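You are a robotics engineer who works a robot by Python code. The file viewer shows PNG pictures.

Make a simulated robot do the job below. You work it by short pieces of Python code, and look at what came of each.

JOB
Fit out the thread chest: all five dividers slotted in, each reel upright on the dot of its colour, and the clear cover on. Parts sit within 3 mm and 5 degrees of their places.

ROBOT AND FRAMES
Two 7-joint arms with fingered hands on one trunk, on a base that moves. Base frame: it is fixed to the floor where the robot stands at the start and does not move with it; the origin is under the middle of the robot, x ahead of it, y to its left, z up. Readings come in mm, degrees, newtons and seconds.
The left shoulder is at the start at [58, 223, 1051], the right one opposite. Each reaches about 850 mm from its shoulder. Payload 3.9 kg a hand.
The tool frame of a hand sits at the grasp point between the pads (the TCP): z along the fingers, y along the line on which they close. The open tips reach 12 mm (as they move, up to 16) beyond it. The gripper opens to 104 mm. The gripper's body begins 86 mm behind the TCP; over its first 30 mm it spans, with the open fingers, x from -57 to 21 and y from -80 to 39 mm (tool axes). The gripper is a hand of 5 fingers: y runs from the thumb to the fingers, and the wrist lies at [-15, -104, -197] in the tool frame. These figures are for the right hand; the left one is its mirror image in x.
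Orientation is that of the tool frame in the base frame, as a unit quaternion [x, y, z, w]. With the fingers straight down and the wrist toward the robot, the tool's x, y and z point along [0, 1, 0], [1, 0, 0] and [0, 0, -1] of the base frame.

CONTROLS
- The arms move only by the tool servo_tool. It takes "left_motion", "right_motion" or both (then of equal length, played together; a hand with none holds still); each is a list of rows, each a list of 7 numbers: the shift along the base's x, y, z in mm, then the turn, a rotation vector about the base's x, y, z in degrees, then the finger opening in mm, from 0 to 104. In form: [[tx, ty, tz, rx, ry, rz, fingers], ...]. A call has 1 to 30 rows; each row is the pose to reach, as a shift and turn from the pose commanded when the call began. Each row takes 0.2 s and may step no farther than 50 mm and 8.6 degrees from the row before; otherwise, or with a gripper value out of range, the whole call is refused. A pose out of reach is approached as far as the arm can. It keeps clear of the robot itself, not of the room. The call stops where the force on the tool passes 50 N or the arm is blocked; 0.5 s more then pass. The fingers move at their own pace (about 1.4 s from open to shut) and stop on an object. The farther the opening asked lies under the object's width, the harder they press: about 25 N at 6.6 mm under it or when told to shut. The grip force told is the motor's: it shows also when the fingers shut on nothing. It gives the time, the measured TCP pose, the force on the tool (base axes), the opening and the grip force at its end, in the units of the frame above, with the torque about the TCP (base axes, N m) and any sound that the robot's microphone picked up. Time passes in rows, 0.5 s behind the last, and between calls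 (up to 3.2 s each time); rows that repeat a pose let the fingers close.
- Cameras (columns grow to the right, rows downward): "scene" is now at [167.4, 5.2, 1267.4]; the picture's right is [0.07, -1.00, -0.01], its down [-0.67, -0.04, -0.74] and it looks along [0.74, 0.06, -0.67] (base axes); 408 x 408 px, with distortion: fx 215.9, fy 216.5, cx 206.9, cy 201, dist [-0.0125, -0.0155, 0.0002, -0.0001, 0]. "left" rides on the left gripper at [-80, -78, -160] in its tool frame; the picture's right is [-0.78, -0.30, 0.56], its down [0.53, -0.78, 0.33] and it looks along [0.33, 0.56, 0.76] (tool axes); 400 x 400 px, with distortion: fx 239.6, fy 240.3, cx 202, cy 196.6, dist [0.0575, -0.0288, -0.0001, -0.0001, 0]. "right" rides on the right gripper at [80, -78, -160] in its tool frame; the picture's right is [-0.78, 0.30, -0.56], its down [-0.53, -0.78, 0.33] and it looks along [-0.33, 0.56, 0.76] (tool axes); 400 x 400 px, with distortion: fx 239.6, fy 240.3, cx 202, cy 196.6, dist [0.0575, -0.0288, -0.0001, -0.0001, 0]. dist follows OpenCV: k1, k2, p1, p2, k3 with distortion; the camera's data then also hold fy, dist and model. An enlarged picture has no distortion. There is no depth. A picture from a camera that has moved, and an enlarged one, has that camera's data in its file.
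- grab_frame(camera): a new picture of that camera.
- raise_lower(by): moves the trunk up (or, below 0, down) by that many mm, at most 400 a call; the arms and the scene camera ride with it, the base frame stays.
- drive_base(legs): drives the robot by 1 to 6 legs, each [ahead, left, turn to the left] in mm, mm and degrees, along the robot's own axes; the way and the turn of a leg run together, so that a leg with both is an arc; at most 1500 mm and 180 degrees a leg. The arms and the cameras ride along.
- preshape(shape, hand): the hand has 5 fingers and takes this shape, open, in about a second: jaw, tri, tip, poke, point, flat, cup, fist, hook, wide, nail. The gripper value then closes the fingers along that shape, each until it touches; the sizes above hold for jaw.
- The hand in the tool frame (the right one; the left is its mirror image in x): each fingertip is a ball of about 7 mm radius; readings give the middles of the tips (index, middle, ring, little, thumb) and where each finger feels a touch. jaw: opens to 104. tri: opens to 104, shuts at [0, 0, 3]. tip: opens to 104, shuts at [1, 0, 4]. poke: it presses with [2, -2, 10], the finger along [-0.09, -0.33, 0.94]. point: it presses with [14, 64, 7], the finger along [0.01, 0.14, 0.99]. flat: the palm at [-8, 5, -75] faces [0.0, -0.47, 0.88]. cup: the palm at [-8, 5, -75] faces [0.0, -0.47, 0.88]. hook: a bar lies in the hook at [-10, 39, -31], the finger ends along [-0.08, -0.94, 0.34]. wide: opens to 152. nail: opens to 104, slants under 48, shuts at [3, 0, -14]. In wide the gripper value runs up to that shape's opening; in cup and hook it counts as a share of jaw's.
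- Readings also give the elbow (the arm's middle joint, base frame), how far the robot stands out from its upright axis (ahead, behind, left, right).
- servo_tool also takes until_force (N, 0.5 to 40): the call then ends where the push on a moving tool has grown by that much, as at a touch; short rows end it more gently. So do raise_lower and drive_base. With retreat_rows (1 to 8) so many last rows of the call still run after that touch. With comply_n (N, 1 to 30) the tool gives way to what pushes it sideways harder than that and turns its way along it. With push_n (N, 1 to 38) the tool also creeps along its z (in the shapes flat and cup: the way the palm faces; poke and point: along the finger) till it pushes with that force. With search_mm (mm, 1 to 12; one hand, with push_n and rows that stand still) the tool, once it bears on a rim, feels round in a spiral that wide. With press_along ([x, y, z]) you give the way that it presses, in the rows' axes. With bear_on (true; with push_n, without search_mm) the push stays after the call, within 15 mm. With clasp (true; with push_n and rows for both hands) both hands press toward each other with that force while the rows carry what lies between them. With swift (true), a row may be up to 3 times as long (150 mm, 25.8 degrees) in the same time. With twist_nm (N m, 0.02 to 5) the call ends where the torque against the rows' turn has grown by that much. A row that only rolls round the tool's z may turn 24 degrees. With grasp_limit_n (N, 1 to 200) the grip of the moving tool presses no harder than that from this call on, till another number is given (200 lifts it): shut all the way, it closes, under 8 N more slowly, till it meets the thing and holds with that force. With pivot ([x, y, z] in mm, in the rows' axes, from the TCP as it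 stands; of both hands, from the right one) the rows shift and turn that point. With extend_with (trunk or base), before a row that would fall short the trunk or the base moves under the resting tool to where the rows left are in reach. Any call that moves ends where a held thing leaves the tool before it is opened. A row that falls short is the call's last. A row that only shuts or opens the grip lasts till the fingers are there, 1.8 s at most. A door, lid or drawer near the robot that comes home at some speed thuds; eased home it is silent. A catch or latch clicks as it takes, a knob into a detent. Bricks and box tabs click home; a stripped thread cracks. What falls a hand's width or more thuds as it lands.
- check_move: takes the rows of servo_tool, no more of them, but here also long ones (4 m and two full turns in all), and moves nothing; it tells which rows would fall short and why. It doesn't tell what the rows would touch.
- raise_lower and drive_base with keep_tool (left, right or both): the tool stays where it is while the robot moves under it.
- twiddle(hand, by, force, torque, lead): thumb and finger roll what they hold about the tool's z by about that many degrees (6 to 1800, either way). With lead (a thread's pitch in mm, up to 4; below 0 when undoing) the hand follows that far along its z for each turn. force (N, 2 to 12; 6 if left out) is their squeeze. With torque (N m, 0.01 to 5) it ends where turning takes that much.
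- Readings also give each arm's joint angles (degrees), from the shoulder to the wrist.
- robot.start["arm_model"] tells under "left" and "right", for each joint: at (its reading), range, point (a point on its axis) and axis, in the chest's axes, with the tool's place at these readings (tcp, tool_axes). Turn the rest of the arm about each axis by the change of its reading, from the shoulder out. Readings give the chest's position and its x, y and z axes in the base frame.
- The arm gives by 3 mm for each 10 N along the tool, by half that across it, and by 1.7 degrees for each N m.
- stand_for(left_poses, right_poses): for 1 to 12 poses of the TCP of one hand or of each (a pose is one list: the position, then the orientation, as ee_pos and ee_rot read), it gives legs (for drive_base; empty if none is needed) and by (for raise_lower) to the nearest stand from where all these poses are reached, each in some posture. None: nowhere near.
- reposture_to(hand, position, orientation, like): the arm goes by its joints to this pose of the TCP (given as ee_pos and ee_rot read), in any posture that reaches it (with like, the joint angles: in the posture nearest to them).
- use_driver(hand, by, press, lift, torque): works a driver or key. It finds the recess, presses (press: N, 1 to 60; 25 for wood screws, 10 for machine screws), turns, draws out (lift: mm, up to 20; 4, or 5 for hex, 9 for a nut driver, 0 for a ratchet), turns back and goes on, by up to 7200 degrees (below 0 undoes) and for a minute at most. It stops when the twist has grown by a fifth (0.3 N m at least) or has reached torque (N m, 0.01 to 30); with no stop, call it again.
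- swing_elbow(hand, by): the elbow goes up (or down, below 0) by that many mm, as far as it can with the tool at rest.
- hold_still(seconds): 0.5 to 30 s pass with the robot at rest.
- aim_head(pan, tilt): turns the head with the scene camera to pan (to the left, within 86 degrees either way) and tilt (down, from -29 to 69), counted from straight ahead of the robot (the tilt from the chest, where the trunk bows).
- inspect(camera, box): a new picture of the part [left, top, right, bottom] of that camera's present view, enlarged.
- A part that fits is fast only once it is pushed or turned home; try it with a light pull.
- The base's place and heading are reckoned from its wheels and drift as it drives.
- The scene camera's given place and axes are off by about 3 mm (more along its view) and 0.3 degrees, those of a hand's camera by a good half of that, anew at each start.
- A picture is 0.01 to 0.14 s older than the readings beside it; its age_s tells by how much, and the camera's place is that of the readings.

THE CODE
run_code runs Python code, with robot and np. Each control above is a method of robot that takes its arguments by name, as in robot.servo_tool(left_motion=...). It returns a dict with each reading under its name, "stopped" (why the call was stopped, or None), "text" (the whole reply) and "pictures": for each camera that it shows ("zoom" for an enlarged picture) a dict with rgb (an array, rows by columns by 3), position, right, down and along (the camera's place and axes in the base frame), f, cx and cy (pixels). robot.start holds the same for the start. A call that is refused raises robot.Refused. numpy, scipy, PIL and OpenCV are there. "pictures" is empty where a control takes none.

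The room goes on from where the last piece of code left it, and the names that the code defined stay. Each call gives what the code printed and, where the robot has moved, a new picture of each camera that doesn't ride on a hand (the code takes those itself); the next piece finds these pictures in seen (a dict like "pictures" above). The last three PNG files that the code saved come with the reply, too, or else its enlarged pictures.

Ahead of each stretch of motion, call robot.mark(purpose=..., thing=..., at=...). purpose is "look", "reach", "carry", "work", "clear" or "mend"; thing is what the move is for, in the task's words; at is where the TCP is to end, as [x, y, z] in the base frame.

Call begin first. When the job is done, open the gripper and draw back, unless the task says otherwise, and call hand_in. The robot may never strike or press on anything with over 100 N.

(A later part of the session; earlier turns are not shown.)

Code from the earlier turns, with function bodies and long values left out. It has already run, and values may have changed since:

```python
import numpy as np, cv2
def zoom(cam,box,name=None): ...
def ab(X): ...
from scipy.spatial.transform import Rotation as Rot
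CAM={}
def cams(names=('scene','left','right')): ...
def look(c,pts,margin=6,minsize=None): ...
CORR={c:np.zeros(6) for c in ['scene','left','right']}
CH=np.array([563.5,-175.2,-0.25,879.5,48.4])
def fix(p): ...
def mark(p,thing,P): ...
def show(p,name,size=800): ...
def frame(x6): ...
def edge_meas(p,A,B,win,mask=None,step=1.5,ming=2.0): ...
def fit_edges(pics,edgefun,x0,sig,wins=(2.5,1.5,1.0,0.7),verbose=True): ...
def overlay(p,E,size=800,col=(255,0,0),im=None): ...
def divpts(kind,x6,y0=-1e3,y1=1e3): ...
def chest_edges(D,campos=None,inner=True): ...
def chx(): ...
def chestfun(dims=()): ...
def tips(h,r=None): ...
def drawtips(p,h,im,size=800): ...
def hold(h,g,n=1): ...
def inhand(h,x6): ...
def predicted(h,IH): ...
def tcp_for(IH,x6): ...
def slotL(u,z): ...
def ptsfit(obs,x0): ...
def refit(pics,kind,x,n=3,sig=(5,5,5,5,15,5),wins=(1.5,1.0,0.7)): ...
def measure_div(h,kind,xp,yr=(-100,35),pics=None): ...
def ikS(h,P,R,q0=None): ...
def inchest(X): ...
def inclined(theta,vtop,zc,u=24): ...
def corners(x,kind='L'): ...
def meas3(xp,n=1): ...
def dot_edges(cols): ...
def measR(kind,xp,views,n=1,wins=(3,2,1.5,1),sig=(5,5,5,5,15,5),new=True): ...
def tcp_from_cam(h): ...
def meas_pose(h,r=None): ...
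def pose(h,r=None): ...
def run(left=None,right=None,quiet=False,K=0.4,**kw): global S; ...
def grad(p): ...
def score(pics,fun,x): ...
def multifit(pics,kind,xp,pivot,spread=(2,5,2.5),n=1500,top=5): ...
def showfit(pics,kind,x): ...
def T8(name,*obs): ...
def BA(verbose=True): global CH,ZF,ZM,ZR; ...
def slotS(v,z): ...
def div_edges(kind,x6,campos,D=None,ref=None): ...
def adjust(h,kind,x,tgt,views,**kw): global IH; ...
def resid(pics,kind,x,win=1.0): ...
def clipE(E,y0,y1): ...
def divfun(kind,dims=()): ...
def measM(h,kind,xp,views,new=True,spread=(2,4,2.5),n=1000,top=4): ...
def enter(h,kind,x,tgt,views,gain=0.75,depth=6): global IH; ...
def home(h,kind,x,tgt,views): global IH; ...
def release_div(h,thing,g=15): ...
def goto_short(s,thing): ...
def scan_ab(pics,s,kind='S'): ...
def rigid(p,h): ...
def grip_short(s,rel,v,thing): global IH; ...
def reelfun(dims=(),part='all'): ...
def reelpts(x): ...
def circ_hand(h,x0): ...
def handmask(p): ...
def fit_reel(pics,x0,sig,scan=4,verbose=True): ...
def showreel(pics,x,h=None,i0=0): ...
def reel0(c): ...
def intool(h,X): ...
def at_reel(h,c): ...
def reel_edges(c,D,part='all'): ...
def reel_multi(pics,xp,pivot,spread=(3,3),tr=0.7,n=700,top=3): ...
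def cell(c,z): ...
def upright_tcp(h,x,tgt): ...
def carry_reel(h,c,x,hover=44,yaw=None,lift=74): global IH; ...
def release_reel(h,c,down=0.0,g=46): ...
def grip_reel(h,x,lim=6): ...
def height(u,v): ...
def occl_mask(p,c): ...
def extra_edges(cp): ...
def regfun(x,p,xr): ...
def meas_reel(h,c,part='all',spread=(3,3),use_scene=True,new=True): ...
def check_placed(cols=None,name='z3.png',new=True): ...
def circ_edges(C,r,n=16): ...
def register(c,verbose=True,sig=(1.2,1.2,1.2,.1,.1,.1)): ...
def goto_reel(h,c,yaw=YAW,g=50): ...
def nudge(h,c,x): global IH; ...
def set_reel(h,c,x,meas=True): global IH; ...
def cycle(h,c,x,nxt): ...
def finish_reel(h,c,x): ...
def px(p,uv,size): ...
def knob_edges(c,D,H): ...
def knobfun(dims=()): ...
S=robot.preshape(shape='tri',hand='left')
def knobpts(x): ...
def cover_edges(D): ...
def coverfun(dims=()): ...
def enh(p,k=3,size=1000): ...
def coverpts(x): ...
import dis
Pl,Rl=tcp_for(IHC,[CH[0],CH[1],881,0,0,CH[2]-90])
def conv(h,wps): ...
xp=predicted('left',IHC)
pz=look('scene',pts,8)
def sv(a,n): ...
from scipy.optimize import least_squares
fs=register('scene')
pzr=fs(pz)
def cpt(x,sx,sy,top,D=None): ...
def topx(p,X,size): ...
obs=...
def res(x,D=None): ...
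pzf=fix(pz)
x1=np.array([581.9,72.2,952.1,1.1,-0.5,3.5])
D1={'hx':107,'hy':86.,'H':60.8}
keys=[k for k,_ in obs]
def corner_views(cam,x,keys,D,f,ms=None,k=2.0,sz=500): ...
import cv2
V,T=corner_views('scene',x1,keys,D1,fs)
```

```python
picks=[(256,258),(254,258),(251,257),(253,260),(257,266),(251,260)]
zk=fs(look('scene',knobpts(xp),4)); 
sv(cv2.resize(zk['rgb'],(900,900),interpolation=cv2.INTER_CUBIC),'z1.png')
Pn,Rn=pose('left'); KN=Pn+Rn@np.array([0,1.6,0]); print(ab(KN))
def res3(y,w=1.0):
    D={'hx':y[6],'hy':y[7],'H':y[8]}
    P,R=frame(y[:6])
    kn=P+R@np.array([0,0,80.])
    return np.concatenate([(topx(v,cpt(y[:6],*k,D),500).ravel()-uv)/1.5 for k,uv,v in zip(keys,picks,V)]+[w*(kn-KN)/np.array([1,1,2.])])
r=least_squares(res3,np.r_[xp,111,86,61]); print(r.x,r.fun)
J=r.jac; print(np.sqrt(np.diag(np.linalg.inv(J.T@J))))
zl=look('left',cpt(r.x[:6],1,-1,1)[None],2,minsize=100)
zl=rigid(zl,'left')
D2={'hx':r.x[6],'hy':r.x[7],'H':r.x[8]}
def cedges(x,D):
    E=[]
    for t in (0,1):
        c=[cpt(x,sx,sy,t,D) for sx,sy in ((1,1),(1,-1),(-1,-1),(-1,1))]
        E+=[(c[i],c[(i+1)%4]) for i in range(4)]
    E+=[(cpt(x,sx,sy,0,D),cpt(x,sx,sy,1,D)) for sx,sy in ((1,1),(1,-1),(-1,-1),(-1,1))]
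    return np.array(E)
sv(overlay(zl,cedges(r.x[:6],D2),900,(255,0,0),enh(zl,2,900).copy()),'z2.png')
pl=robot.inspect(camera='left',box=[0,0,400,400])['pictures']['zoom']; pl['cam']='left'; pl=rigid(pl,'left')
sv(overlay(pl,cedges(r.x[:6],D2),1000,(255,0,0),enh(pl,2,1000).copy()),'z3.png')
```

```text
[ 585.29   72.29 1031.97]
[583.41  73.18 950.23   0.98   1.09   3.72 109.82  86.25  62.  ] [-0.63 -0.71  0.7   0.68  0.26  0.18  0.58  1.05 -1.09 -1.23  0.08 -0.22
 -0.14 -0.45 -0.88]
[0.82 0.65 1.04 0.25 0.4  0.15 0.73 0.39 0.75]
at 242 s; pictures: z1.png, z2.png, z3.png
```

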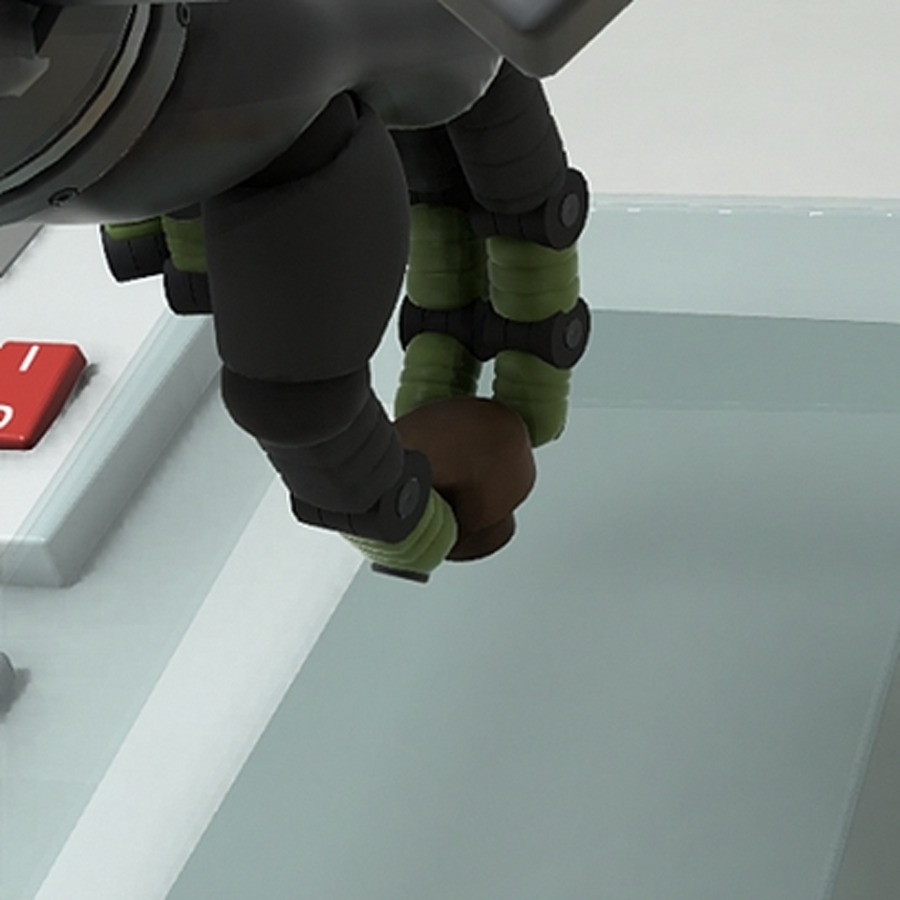

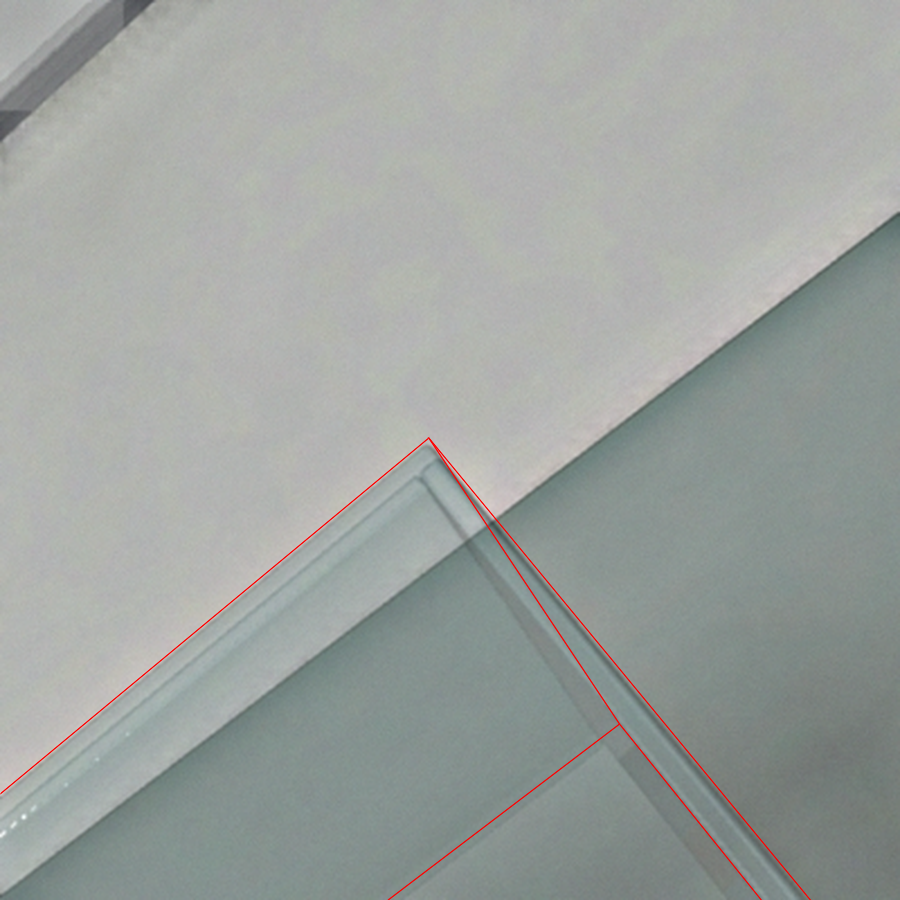

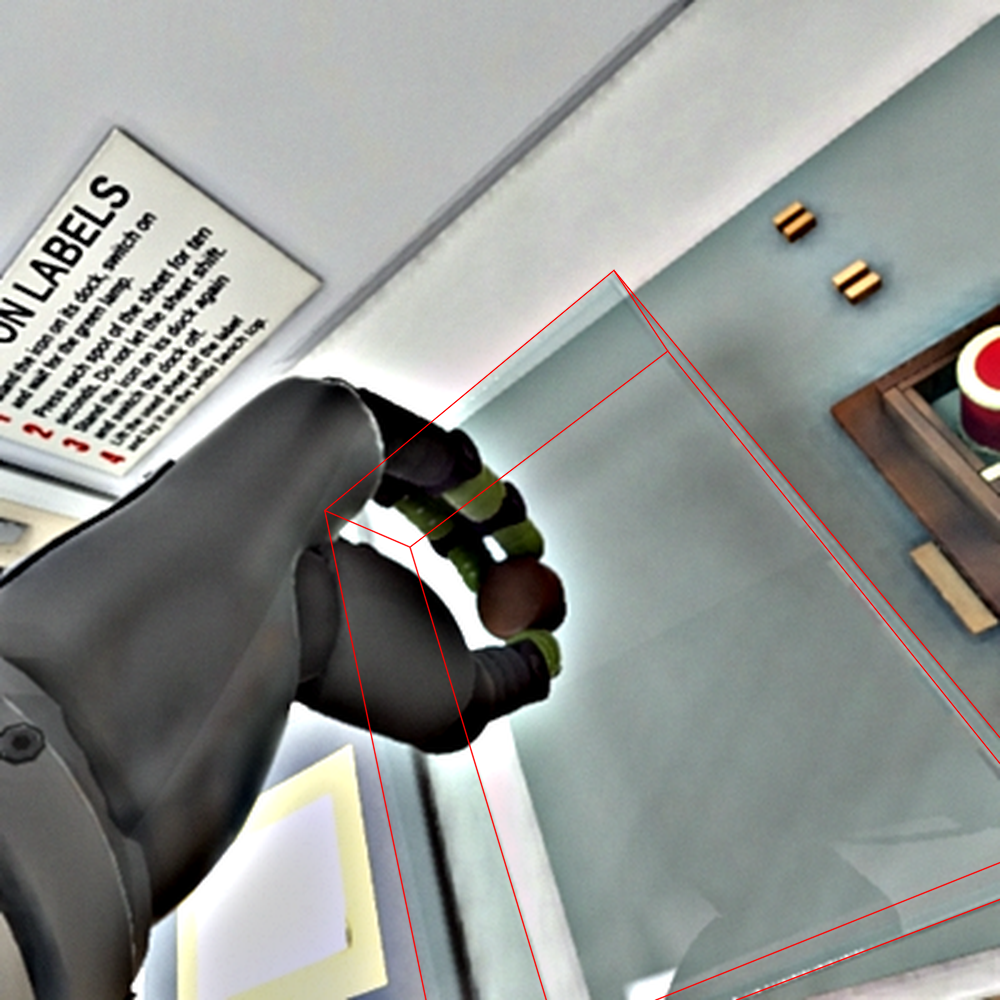

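```python
DC={'hx':110.,'hy':86.,'H':62.}
XC2=r.x[:6].copy()
IHC=inhand('left',XC2); print(IHC)
P0,R0=pose('left')
Pa,Ra=tcp_for(IHC,[CH[0],CH[1],953,0,0,CH[2]-90])
Pb,Rb=tcp_for(IHC,[CH[0],CH[1],919,0,0,CH[2]-90])
rv=Rot.from_matrix(Ra@R0.T).as_rotvec(); print(np.degrees(rv))
rows=[]
N=16
def sm(t):  # trapezoid-like ease
    a=0.25
    t=np.clip(t,0,1); v=1/(1-a)
    return v*t*t/(2*a) if t<a else (1-v*(1-t)**2/(2*a) if t>1-a else v*(t-a/2))
for i in range(1,N+5):
    s=sm(i/N)
    d=sm((i-(N-2))/6.)
    P=P0+(Pa-P0)*s+(Pb-Pa)*d
    R=Rot.from_rotvec(rv*s).as_matrix()@R0
    rows.append((P,R,12))
    Pc=P+0; 
for P,R,g in rows[-8:]: print(ab(P))
print(robot.check_move(left_motion=conv('left',rows))['text'])
mark('carry','clear cover',Pl)
run(left=rows)
cams(('scene','left'))
show(CAM['left'],'z2.png',900)
xp=predicted('left',IHC); print(xp)
pz=look('scene',np.array([cpt(xp,a,b,t,DC) for a in (1,-1) for b in (1,-1) for t in (0,1)]),8)
sv(enh(pz,1.5,1000),'z1.png')
```

```text
(array([ 0.83, -0.43, 81.74]), array([[ 0.06,  1.  , -0.02],
       [ 1.  , -0.06,  0.02],
       [ 0.02, -0.02, -1.  ]]))
[ -1.5   -0.66 -93.62]
[ 564.97 -150.61 1034.47]
[ 563.89 -163.42 1034.62]
[ 563.24 -171.11 1032.18]
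[ 563.03 -173.67 1025.29]
[ 563.03 -173.67 1017.73]
[ 563.03 -173.67 1010.18]
[ 563.03 -173.67 1003.25]
[ 563.03 -173.67 1000.73]
every row is in reach
left fingertips at the last pose, as now bent (base frame): [[585.0, -4.0, 998.0], [602.0, 1.0, 999.0], [612.0, 29.0, 1066.0], [624.0, 33.0, 1072.0], [584.0, 32.0, 999.0]]
t 246.7 stopped: None
left ab [ 563.   -173.78 1001.6 ] rot [  -1.4    -0.73 -112.47] F [-0.31  0.32 -1.8 ] w 20.8 gf 14.1 q [101.  28. -95.  89. 122. -58. -40.] elb [ 419.  188. 1204.]
  | left_touch: [[-6.9, 13.9, 4.3], [7.5, 12.9, 3.8], -, -, [0.0, -12.1, 2.9]]
  | left joints allow a turn about the tool's z of: [130.0, -220.0]
[ 562.72 -175.1   919.35    0.14   -0.03  -89.97]
at 247 s; pictures: scene, z2.png, z1.png
```

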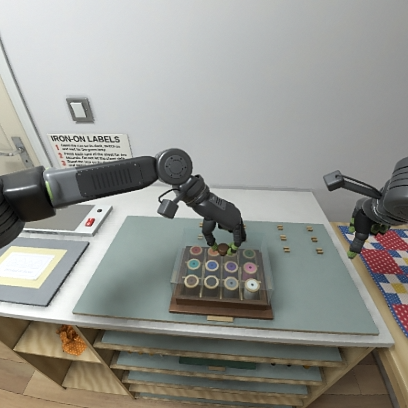

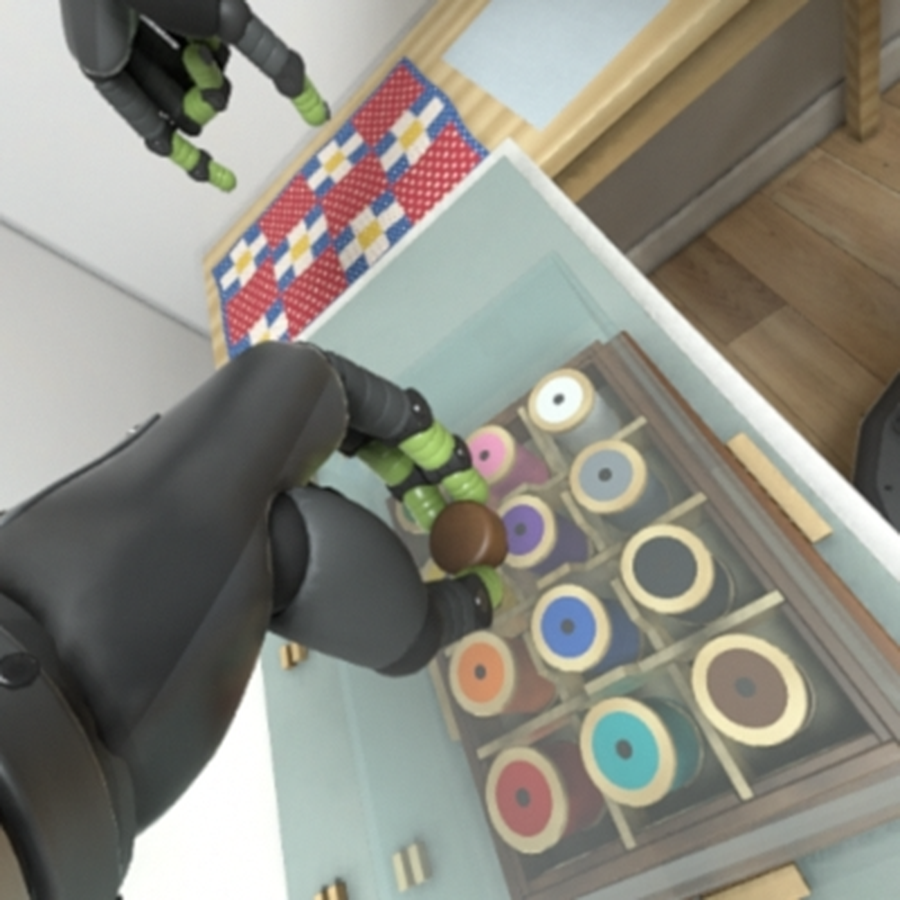

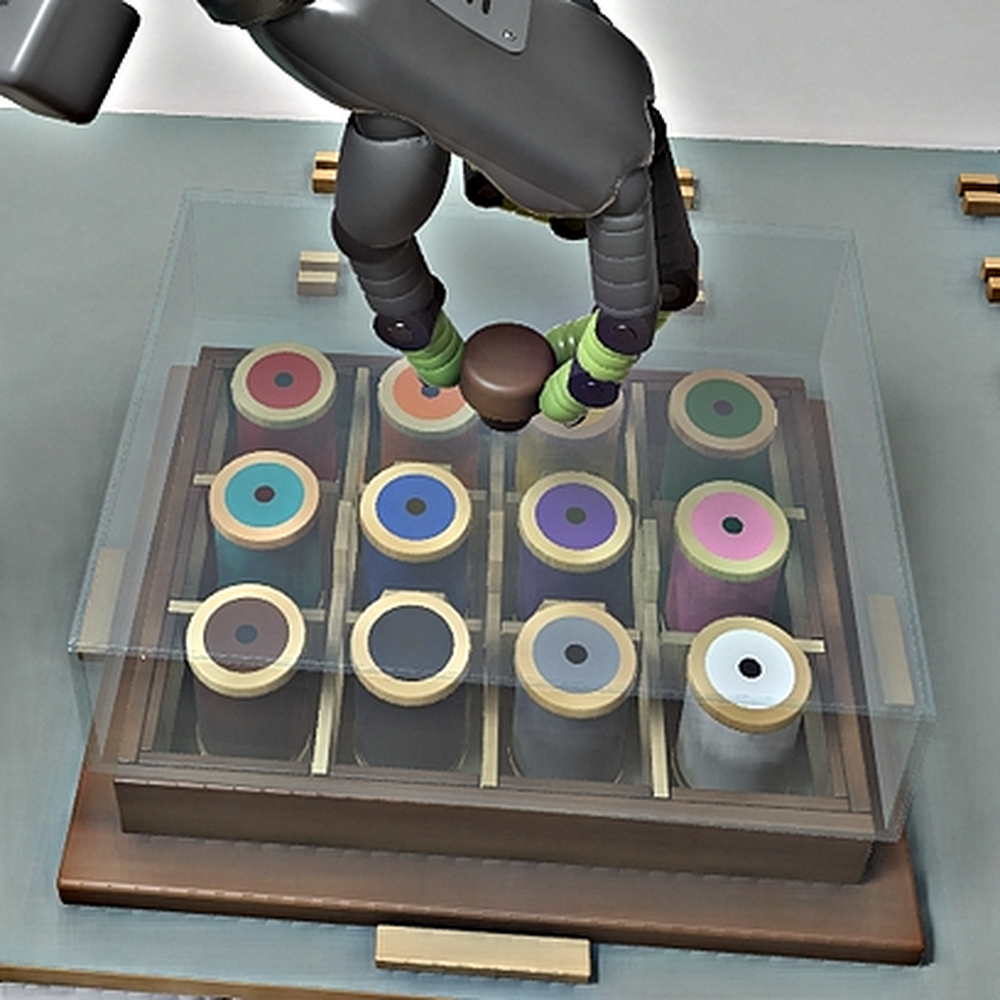

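```python
fs=register('scene')
pzr=fs(pz)
sv(overlay(pzr,cedges(xp,DC),1000,(255,0,0),enh(pzr,1.5,1000).copy()),'z1.png')
# cover frame yaw -90: +x -> -b (right), +y -> +a (far)
keys=[(-1,1,1),(1,1,1),(-1,-1,1),(1,-1,1),(-1,-1,0),(1,-1,0)]
V,T=corner_views('scene',xp,keys,DC,fs)
sv(np.vstack([np.hstack(T[:2]),np.hstack(T[2:4])]),'z2.png')
sv(np.hstack(T[4:]),'z3.png')
```

```text
reg scene [ 0.25  0.08 -0.7  -0.06  0.05 -0.06]
at 247 s; pictures: z1.png, z2.png, z3.png
```

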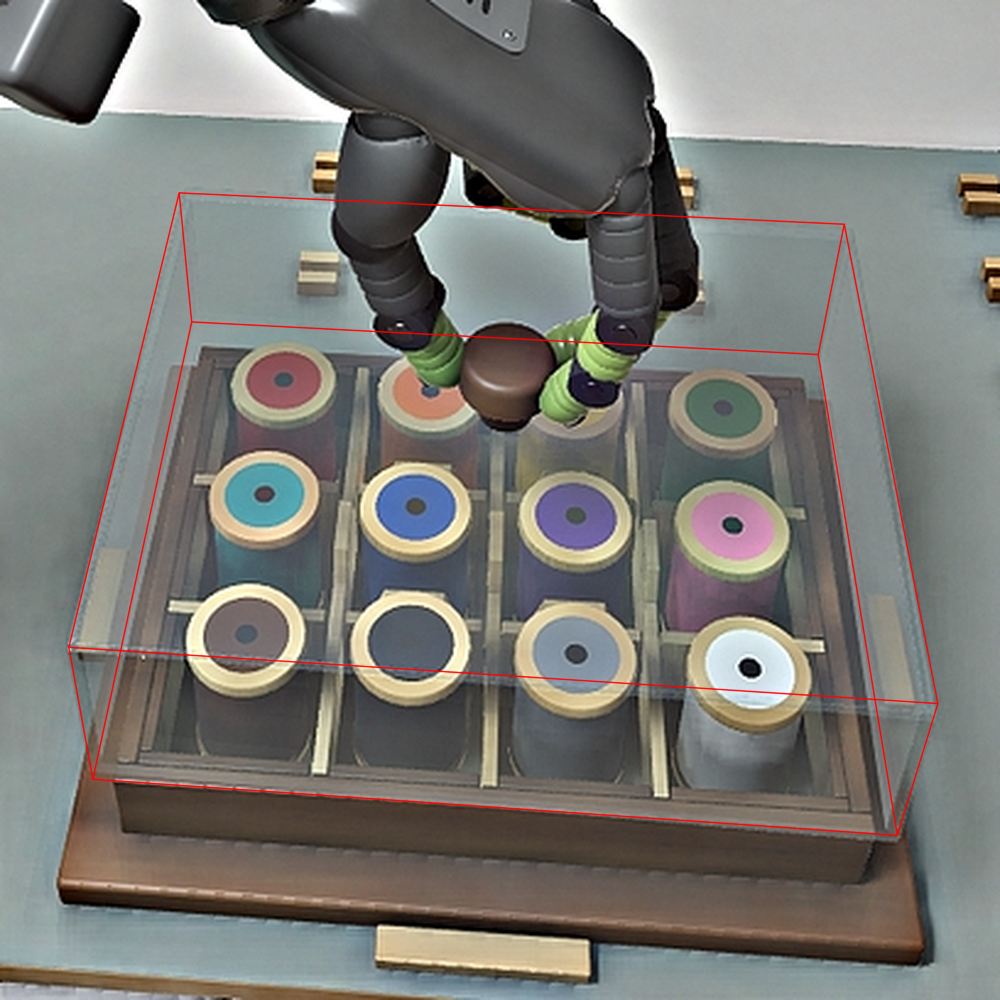

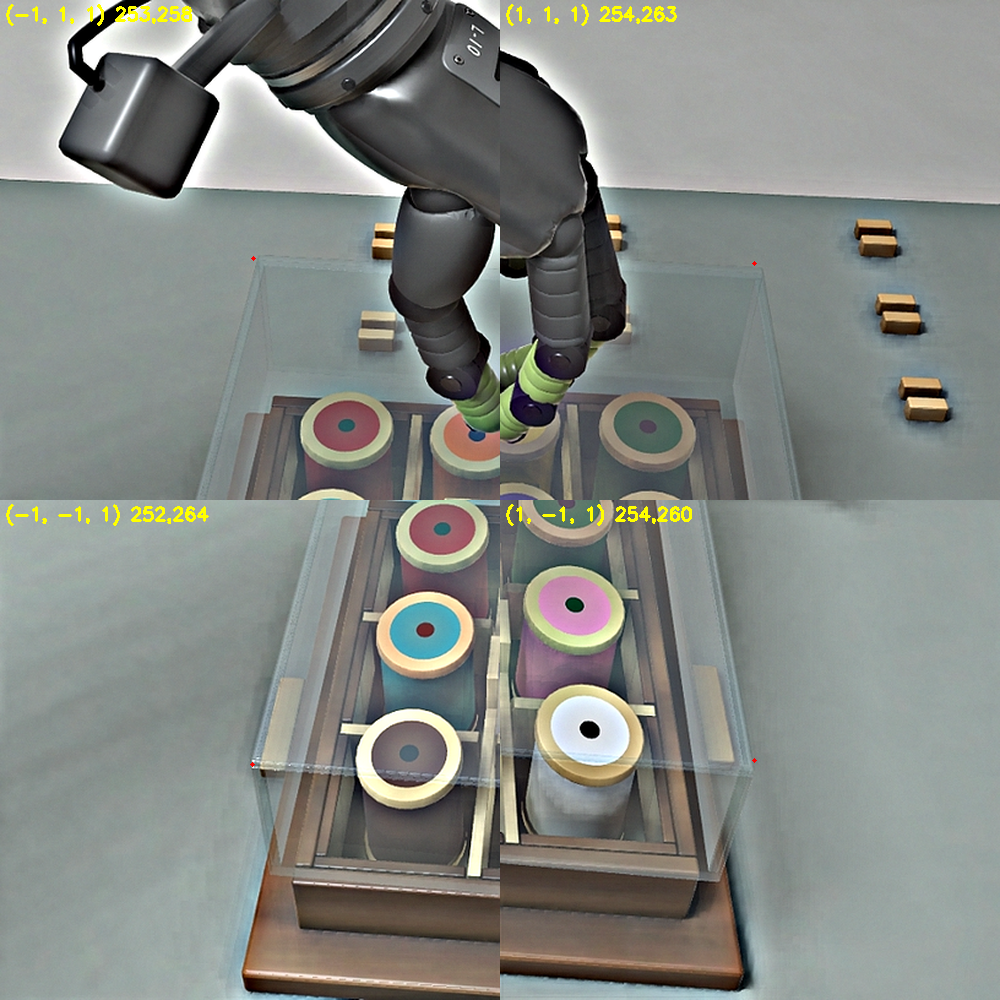

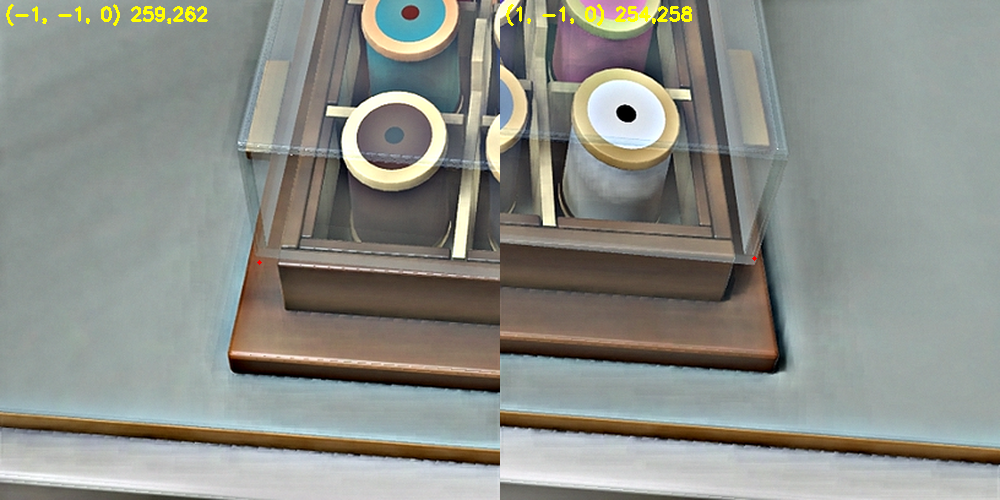

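```python
picks=[(260,255),(261,267),(250,263),(252,266),(257,258),(254,265)]
Pn,Rn=pose('left'); KN=Pn+Rn@np.array([0,1.6,0]); print(ab(KN))
def res4(y,w=1.0,D=DC):
    P,R=frame(y[:6])
    kn=P+R@np.array([0,0,81.5])
    return np.concatenate([(topx(v,cpt(y[:6],*k,D),500).ravel()-uv)/1.5 for k,uv,v in zip(keys,picks,V)]+[w*(kn-KN)/np.array([1,1,1.5])])
for w in (1,0.01):
    r=least_squares(res4,xp,args=(w,)); print(r.x,r.fun)
    J=r.jac; print(np.sqrt(np.diag(np.linalg.inv(J.T@J))))
r=least_squares(res4,xp); x2=r.x.copy()
fl=register('left')
pl=robot.inspect(camera='left',box=[0,0,400,400])['pictures']['zoom']; pl['cam']='left'; plr=fl(pl)
sv(overlay(plr,cedges(x2,DC),1000,(255,0,0),enh(plr,1.5,1000).copy()),'z1.png')
zl=fl(look('left',np.array([cpt(x2,1,-1,1,DC),cpt(x2,1,-1,0,DC)]),10,minsize=70))
a=enh(zl,2,700); b=overlay(zl,cedges(x2,DC),700,(255,0,0),a.copy()); sv(np.hstack([a,b]),'z2.png')
zl2=robot.inspect(camera='left',box=[290,290,400,400])['pictures']['zoom']; zl2['cam']='left'; zl2=fl(zl2)
a=enh(zl2,2,700); b=overlay(zl2,cedges(x2,DC),700,(255,0,0),a.copy()); sv(np.hstack([a,b]),'z3.png')
```

```text
[ 562.92 -175.31 1001.11]
[ 562.38 -176.05  919.47    0.35   -0.32  -90.99] [-0.71  0.86  0.18 -0.5   0.02 -1.32  0.11  0.74  0.9   0.38 -0.67 -0.37
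 -0.9  -0.59 -0.1 ]
[0.5  0.27 0.58 0.23 0.26 0.16]
[ 562.18 -176.04  919.73    0.36   -0.31  -90.98] [-0.82  0.74  0.29 -0.58 -0.12 -1.24  0.32  0.87  0.75  0.48 -0.53 -0.23
 -0.01 -0.01  0.  ]
[0.56 0.27 0.68 0.23 0.27 0.16]
reg left 7 [ 0.43  1.25  0.71  0.01  0.   -0.02]
at 247 s; pictures: z1.png, z2.png, z3.png
```

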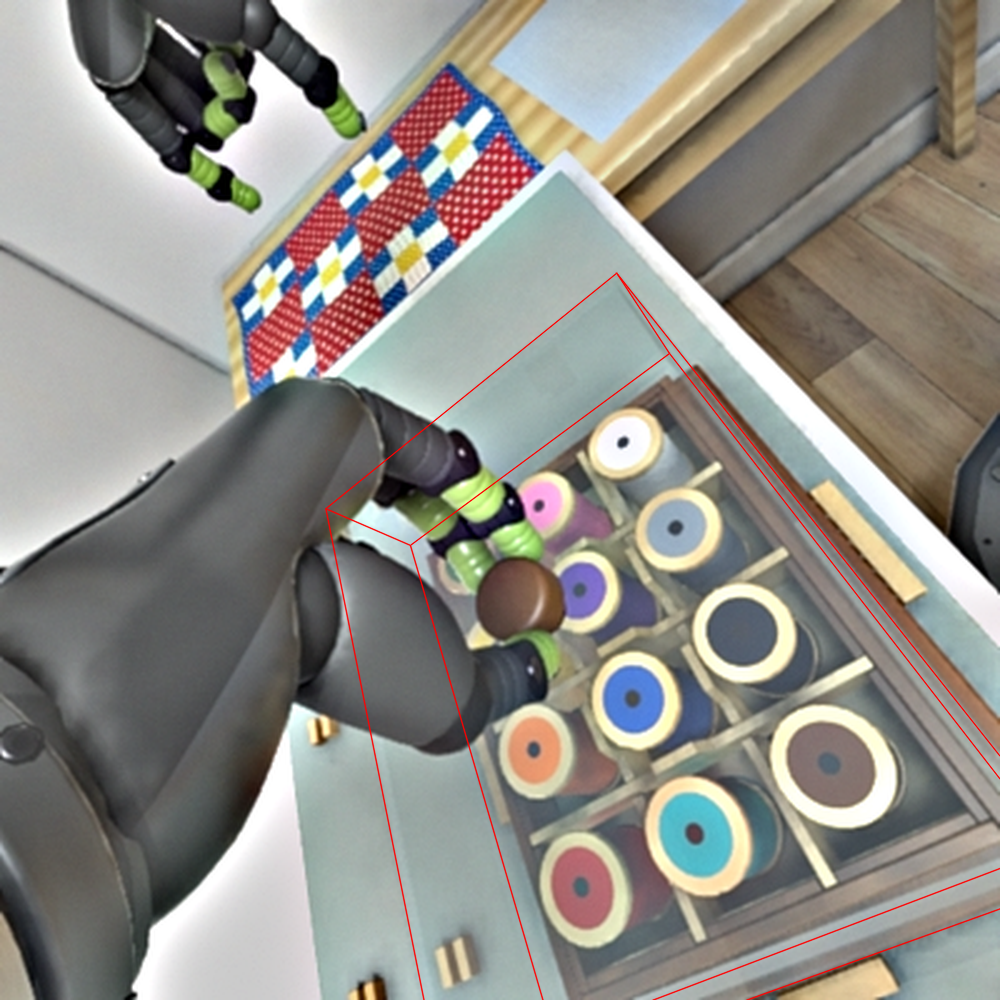

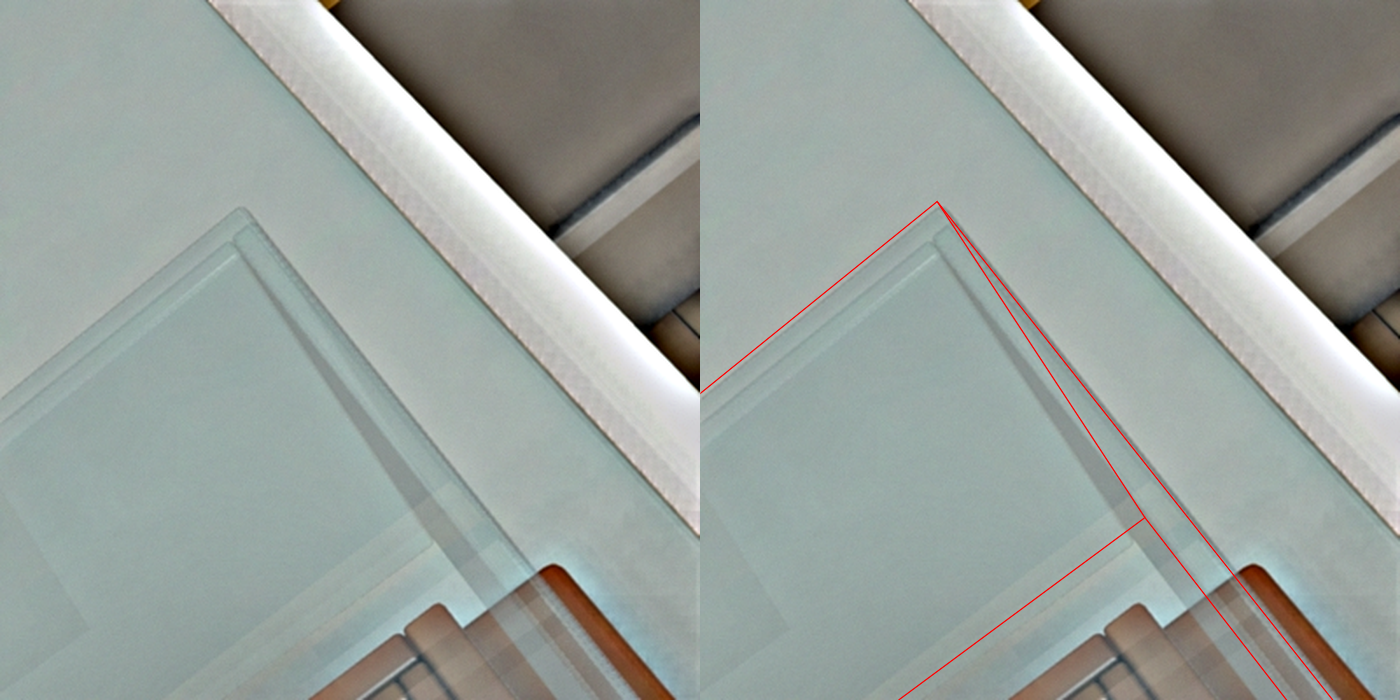

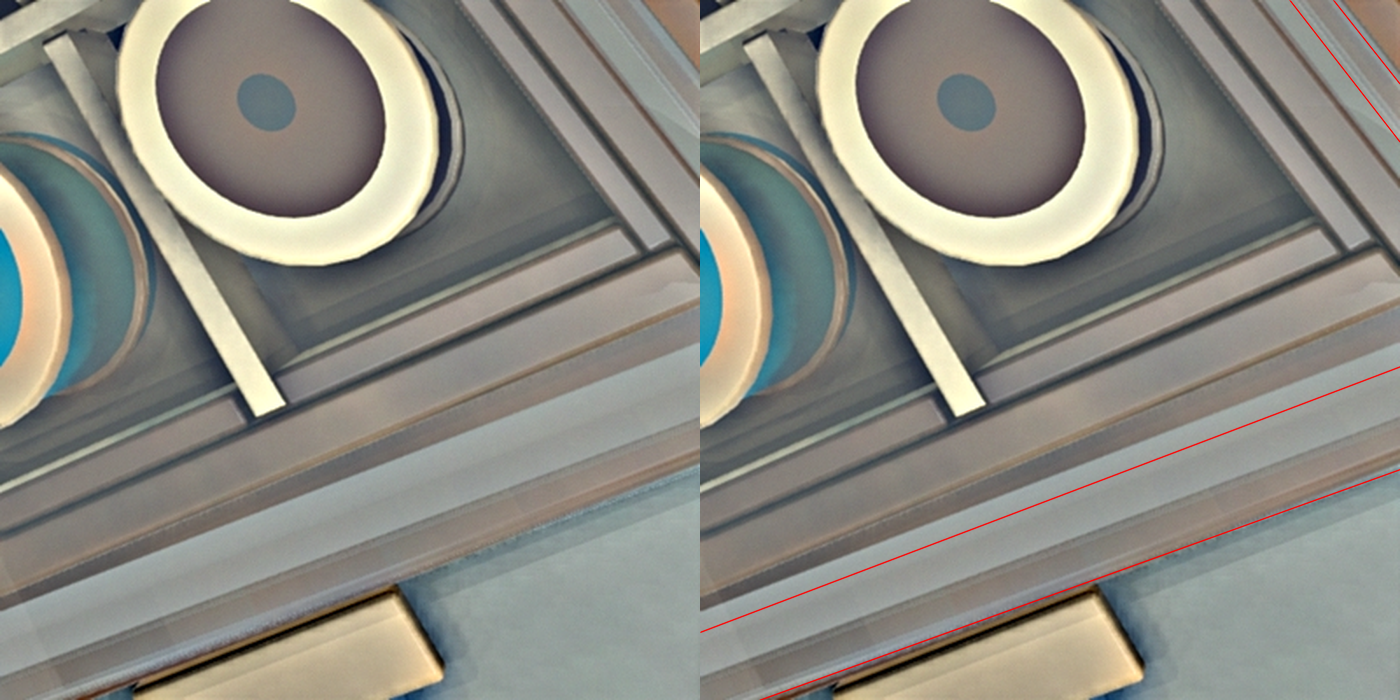

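```python
IHC=inhand('left',x2)
def ctg(z,da=0,db=0,dy=0): return tcp_for(IHC,[CH[0]+da,CH[1]+db,z,0,0,CH[2]-90+dy])
rows=[(*ctg(z),12) for z in (917,914.5,912.5,910.5,908,905)]
run(left=rows,until_force=3)
cams(('scene','left'))
xp=predicted('left',IHC); print(xp)
fs=register('scene')
pz=fs(look('scene',np.array([cpt(xp,a,b,t,DC) for a in (1,-1) for b in (1,-1) for t in (0,1)]),8))
sv(enh(pz,1.5,1000),'z1.png')
sv(overlay(pz,cedges(xp,DC),1000,(255,0,0),enh(pz,1.5,1000).copy()),'z2.png')
fl=register('left')
pl=robot.inspect(camera='left',box=[0,0,400,400])['pictures']['zoom']; pl['cam']='left'; plr=fl(pl)
sv(overlay(plr,cedges(xp,DC),1000,(255,0,0),enh(plr,1.5,1000).copy()),'z3.png')
```

```text
t 248.3 stopped: None
left ab [ 562.4  -173.68  986.3 ] rot [  -1.87    0.32 -111.32] F [-0.63  0.   -2.8 ] w 20.8 gf 14.1 q [100.  28. -96.  89. 120. -57. -39.] elb [ 418.  187. 1196.]
  | left_touch: [[-7.2, 13.3, 4.7], [6.5, 12.9, 4.3], -, -, [0.0, -12.5, 3.0]]
  | left joints allow a turn about the tool's z of: [130.0, -220.0]
[ 561.88 -175.15  904.88   -0.12    0.06  -89.92]
reg scene [ 0.44  0.14 -0.67 -0.08  0.08 -0.01]
reg left 7 [-0.98 -2.01 -0.48 -0.02  0.04  0.05]
at 248 s; pictures: scene, z1.png, z2.png, z3.png
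```

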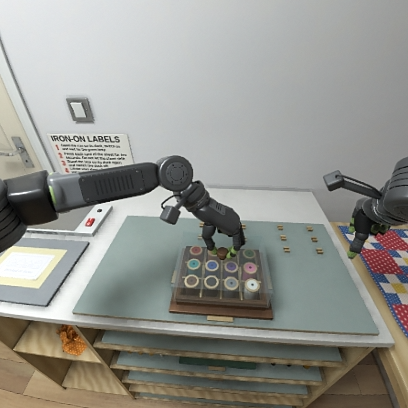

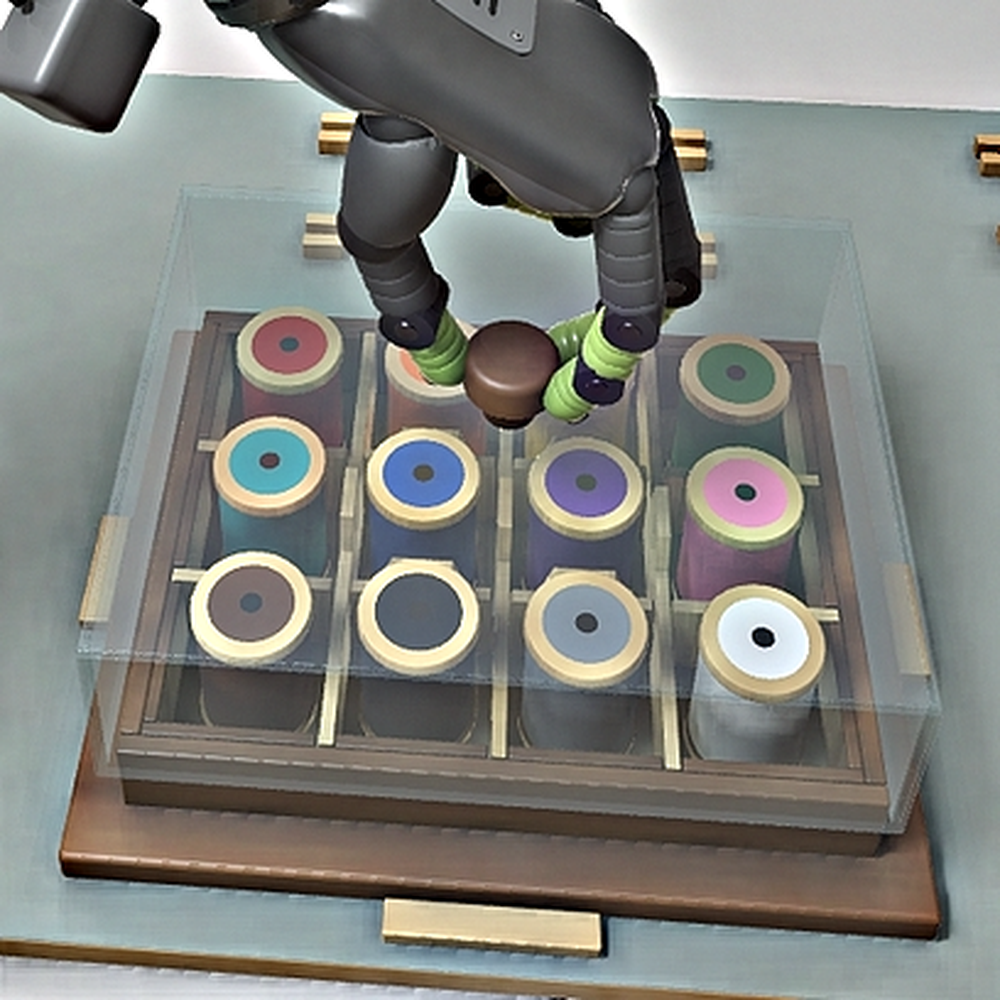

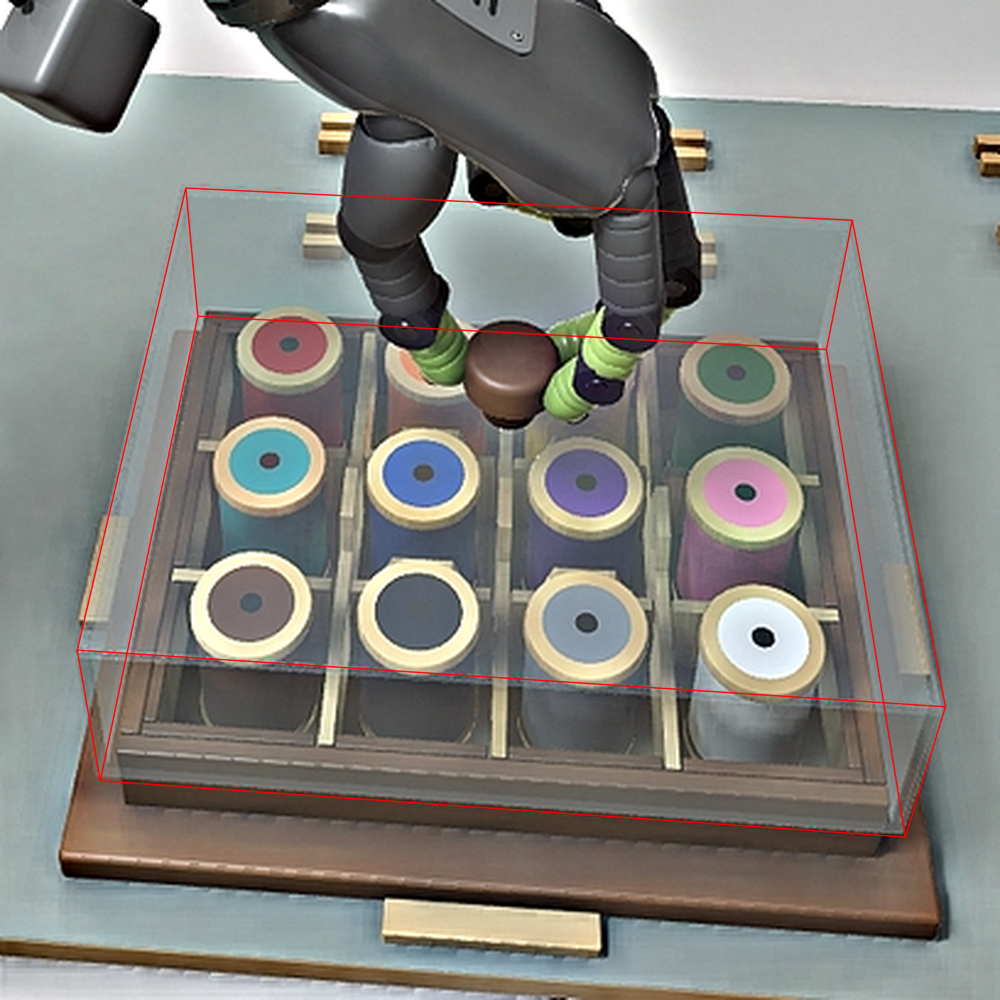

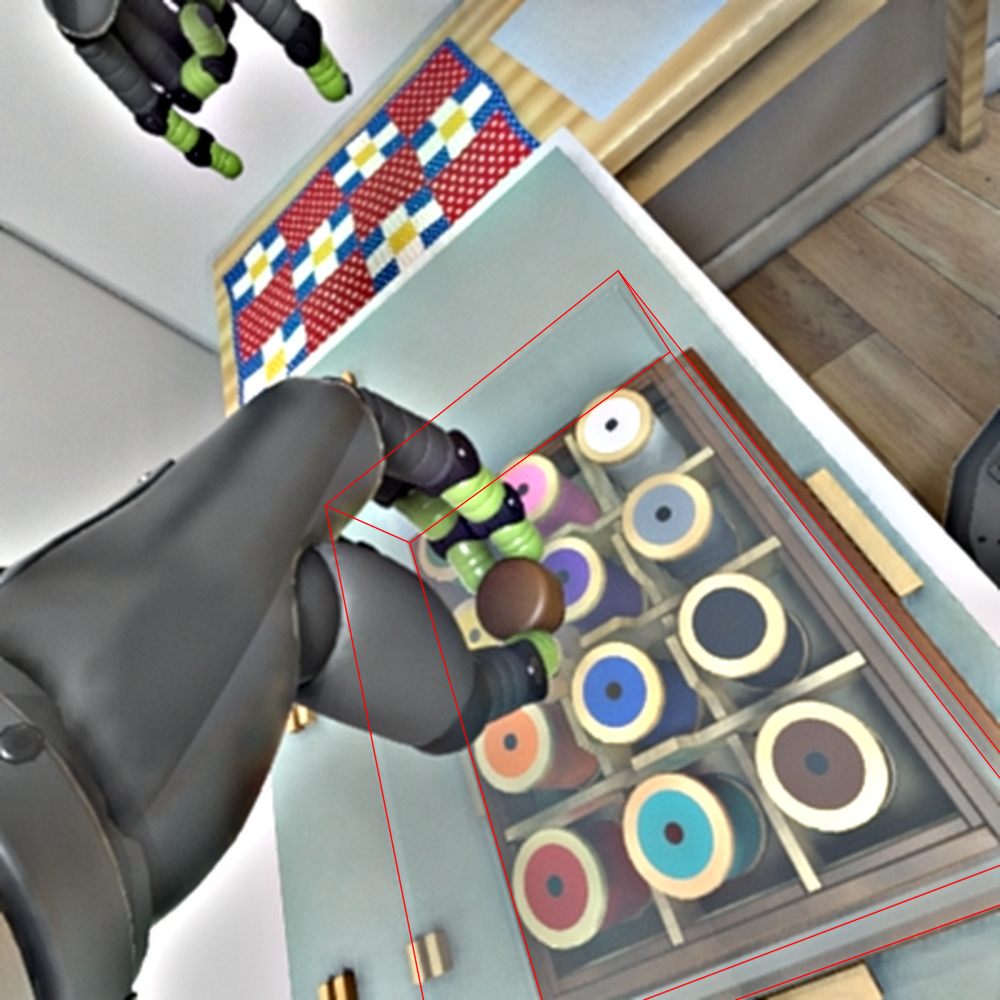

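```python
rows=[(*ctg(z),12) for z in (901,896,891,886.5,883.5,881.5,880,878.7,877.5)]
run(left=rows,until_force=6)
print(S['text'])
cams(('scene','left'))
xp=predicted('left',IHC); print(xp)
fs=register('scene')
pz=fs(look('scene',np.array([cpt(xp,a,b,t,DC) for a in (1,-1) for b in (1,-1) for t in (0,1)]),8))
sv(enh(pz,1.5,1000),'z1.png')
keys=[(-1,1,1),(1,1,1),(-1,-1,1),(1,-1,1),(-1,-1,0),(1,-1,0)]
V,T=corner_views('scene',xp,keys,DC,fs)
sv(np.vstack([np.hstack(T[:2]),np.hstack(T[2:4])]),'z2.png')
sv(np.hstack(T[4:]),'z3.png')
```

```text
t 250.6 stopped: stopped in row 9 (left hand): the force on the tool changed by as much as was asked; the commanded pose now lies on the row's line, as far along as the tool got
left ab [ 563.48 -172.68  966.9 ] rot [  -1.59   -0.34 -111.44] F [-0.47  0.48 -0.5 ] w 21.2 gf 13.8 q [ 99.  28. -98.  90. 120. -54. -40.] elb [ 418.  189. 1188.]
  | left_touch: [[-7.5, 13.1, 3.5], [7.3, 12.8, 3.7], -, -, [0.3, -12.7, 2.7]]
  | left joints allow a turn about the tool's z of: [130.0, -220.0]
  | stopped in row 9 (left hand): the force on the tool changed by as much as was asked; the commanded pose now lies on the row's line, as far along as the tool got
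clock: 250.6
left_ee_pos: [589.1, 17.1, 966.9]
left_ee_rot: [0.99, 0.141, -0.006, 0.011]
left_wrist_force: [-0.6, 0.3, -0.5]
left_ft_torque: [-0.04, 0.02, 0.0]
left_gripper_width: 21.2
left_grip_force: 13.8
left_shape: tri
left_fingertips: [[-7.8, 17.0, 4.2], [8.7, 17.3, 2.6], [24.6, -3.8, -65.4], [36.7, -6.2, -71.0], [-0.2, -16.3, 1.5]]
left_touch: [[-7.5, 13.1, 3.5], [7.3, 12.8, 3.7], -, -, [0.3, -12.7, 2.7]]
left_joint angles: [98.9, 27.9, -98.1, 89.7, 119.8, -53.9, -40.5]
left_elbow: [335.4, 312.7, 1188.1]
right_ee_pos: [687.8, -254.8, 1039.3]
right_ee_rot: [0.745, 0.667, 0.0, -0.002]
right_wrist_force: [-1.2, -0.7, 1.1]
right_ft_torque: [0.01, 0.0, -0.02]
right_gripper_width: 71.4
right_grip_force: 0.1
right_shape: tip
right_fingertips: [[-0.3, 41.9, 3.8], [-8.4, -4.2, -46.7], [-24.7, -6.6, -56.0], [-35.8, -8.0, -62.1], [-0.3, -42.4, 2.4]]
right_joint angles: [128.9, 59.5, -117.9, 119.8, -109.8, 80.3, -94.4]
right_elbow: [477.8, -543.9, 1258.5]
left joints allow a turn about the tool's z of: [130.0, -220.0]
trunk travel left (down, up): [-275.0, 116.0]
robot x, y, heading: [154.0, -129.5, 19.1]
stands out: [541.0, 381.0, 428.0, 572.0]
chest position: [138.5, -137.4, 1159.9]
chest axes: [[0.9435, 0.3274, -0.0518], [-0.3278, 0.9447, 0.0009], [0.0492, 0.0162, 0.9987]]
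head pan, tilt: [4.1, 32.7]
stopped in row 9 (left hand): the force on the tool changed by as much as was asked; the commanded pose now lies on the row's line, as far along as the tool got
[ 562.71 -174.83  885.29    0.23   -0.19  -90.04]
reg scene [ 0.53  0.04 -0.94 -0.07  0.07 -0.01]
at 251 s; pictures: scene, z1.png, z2.png, z3.png
```

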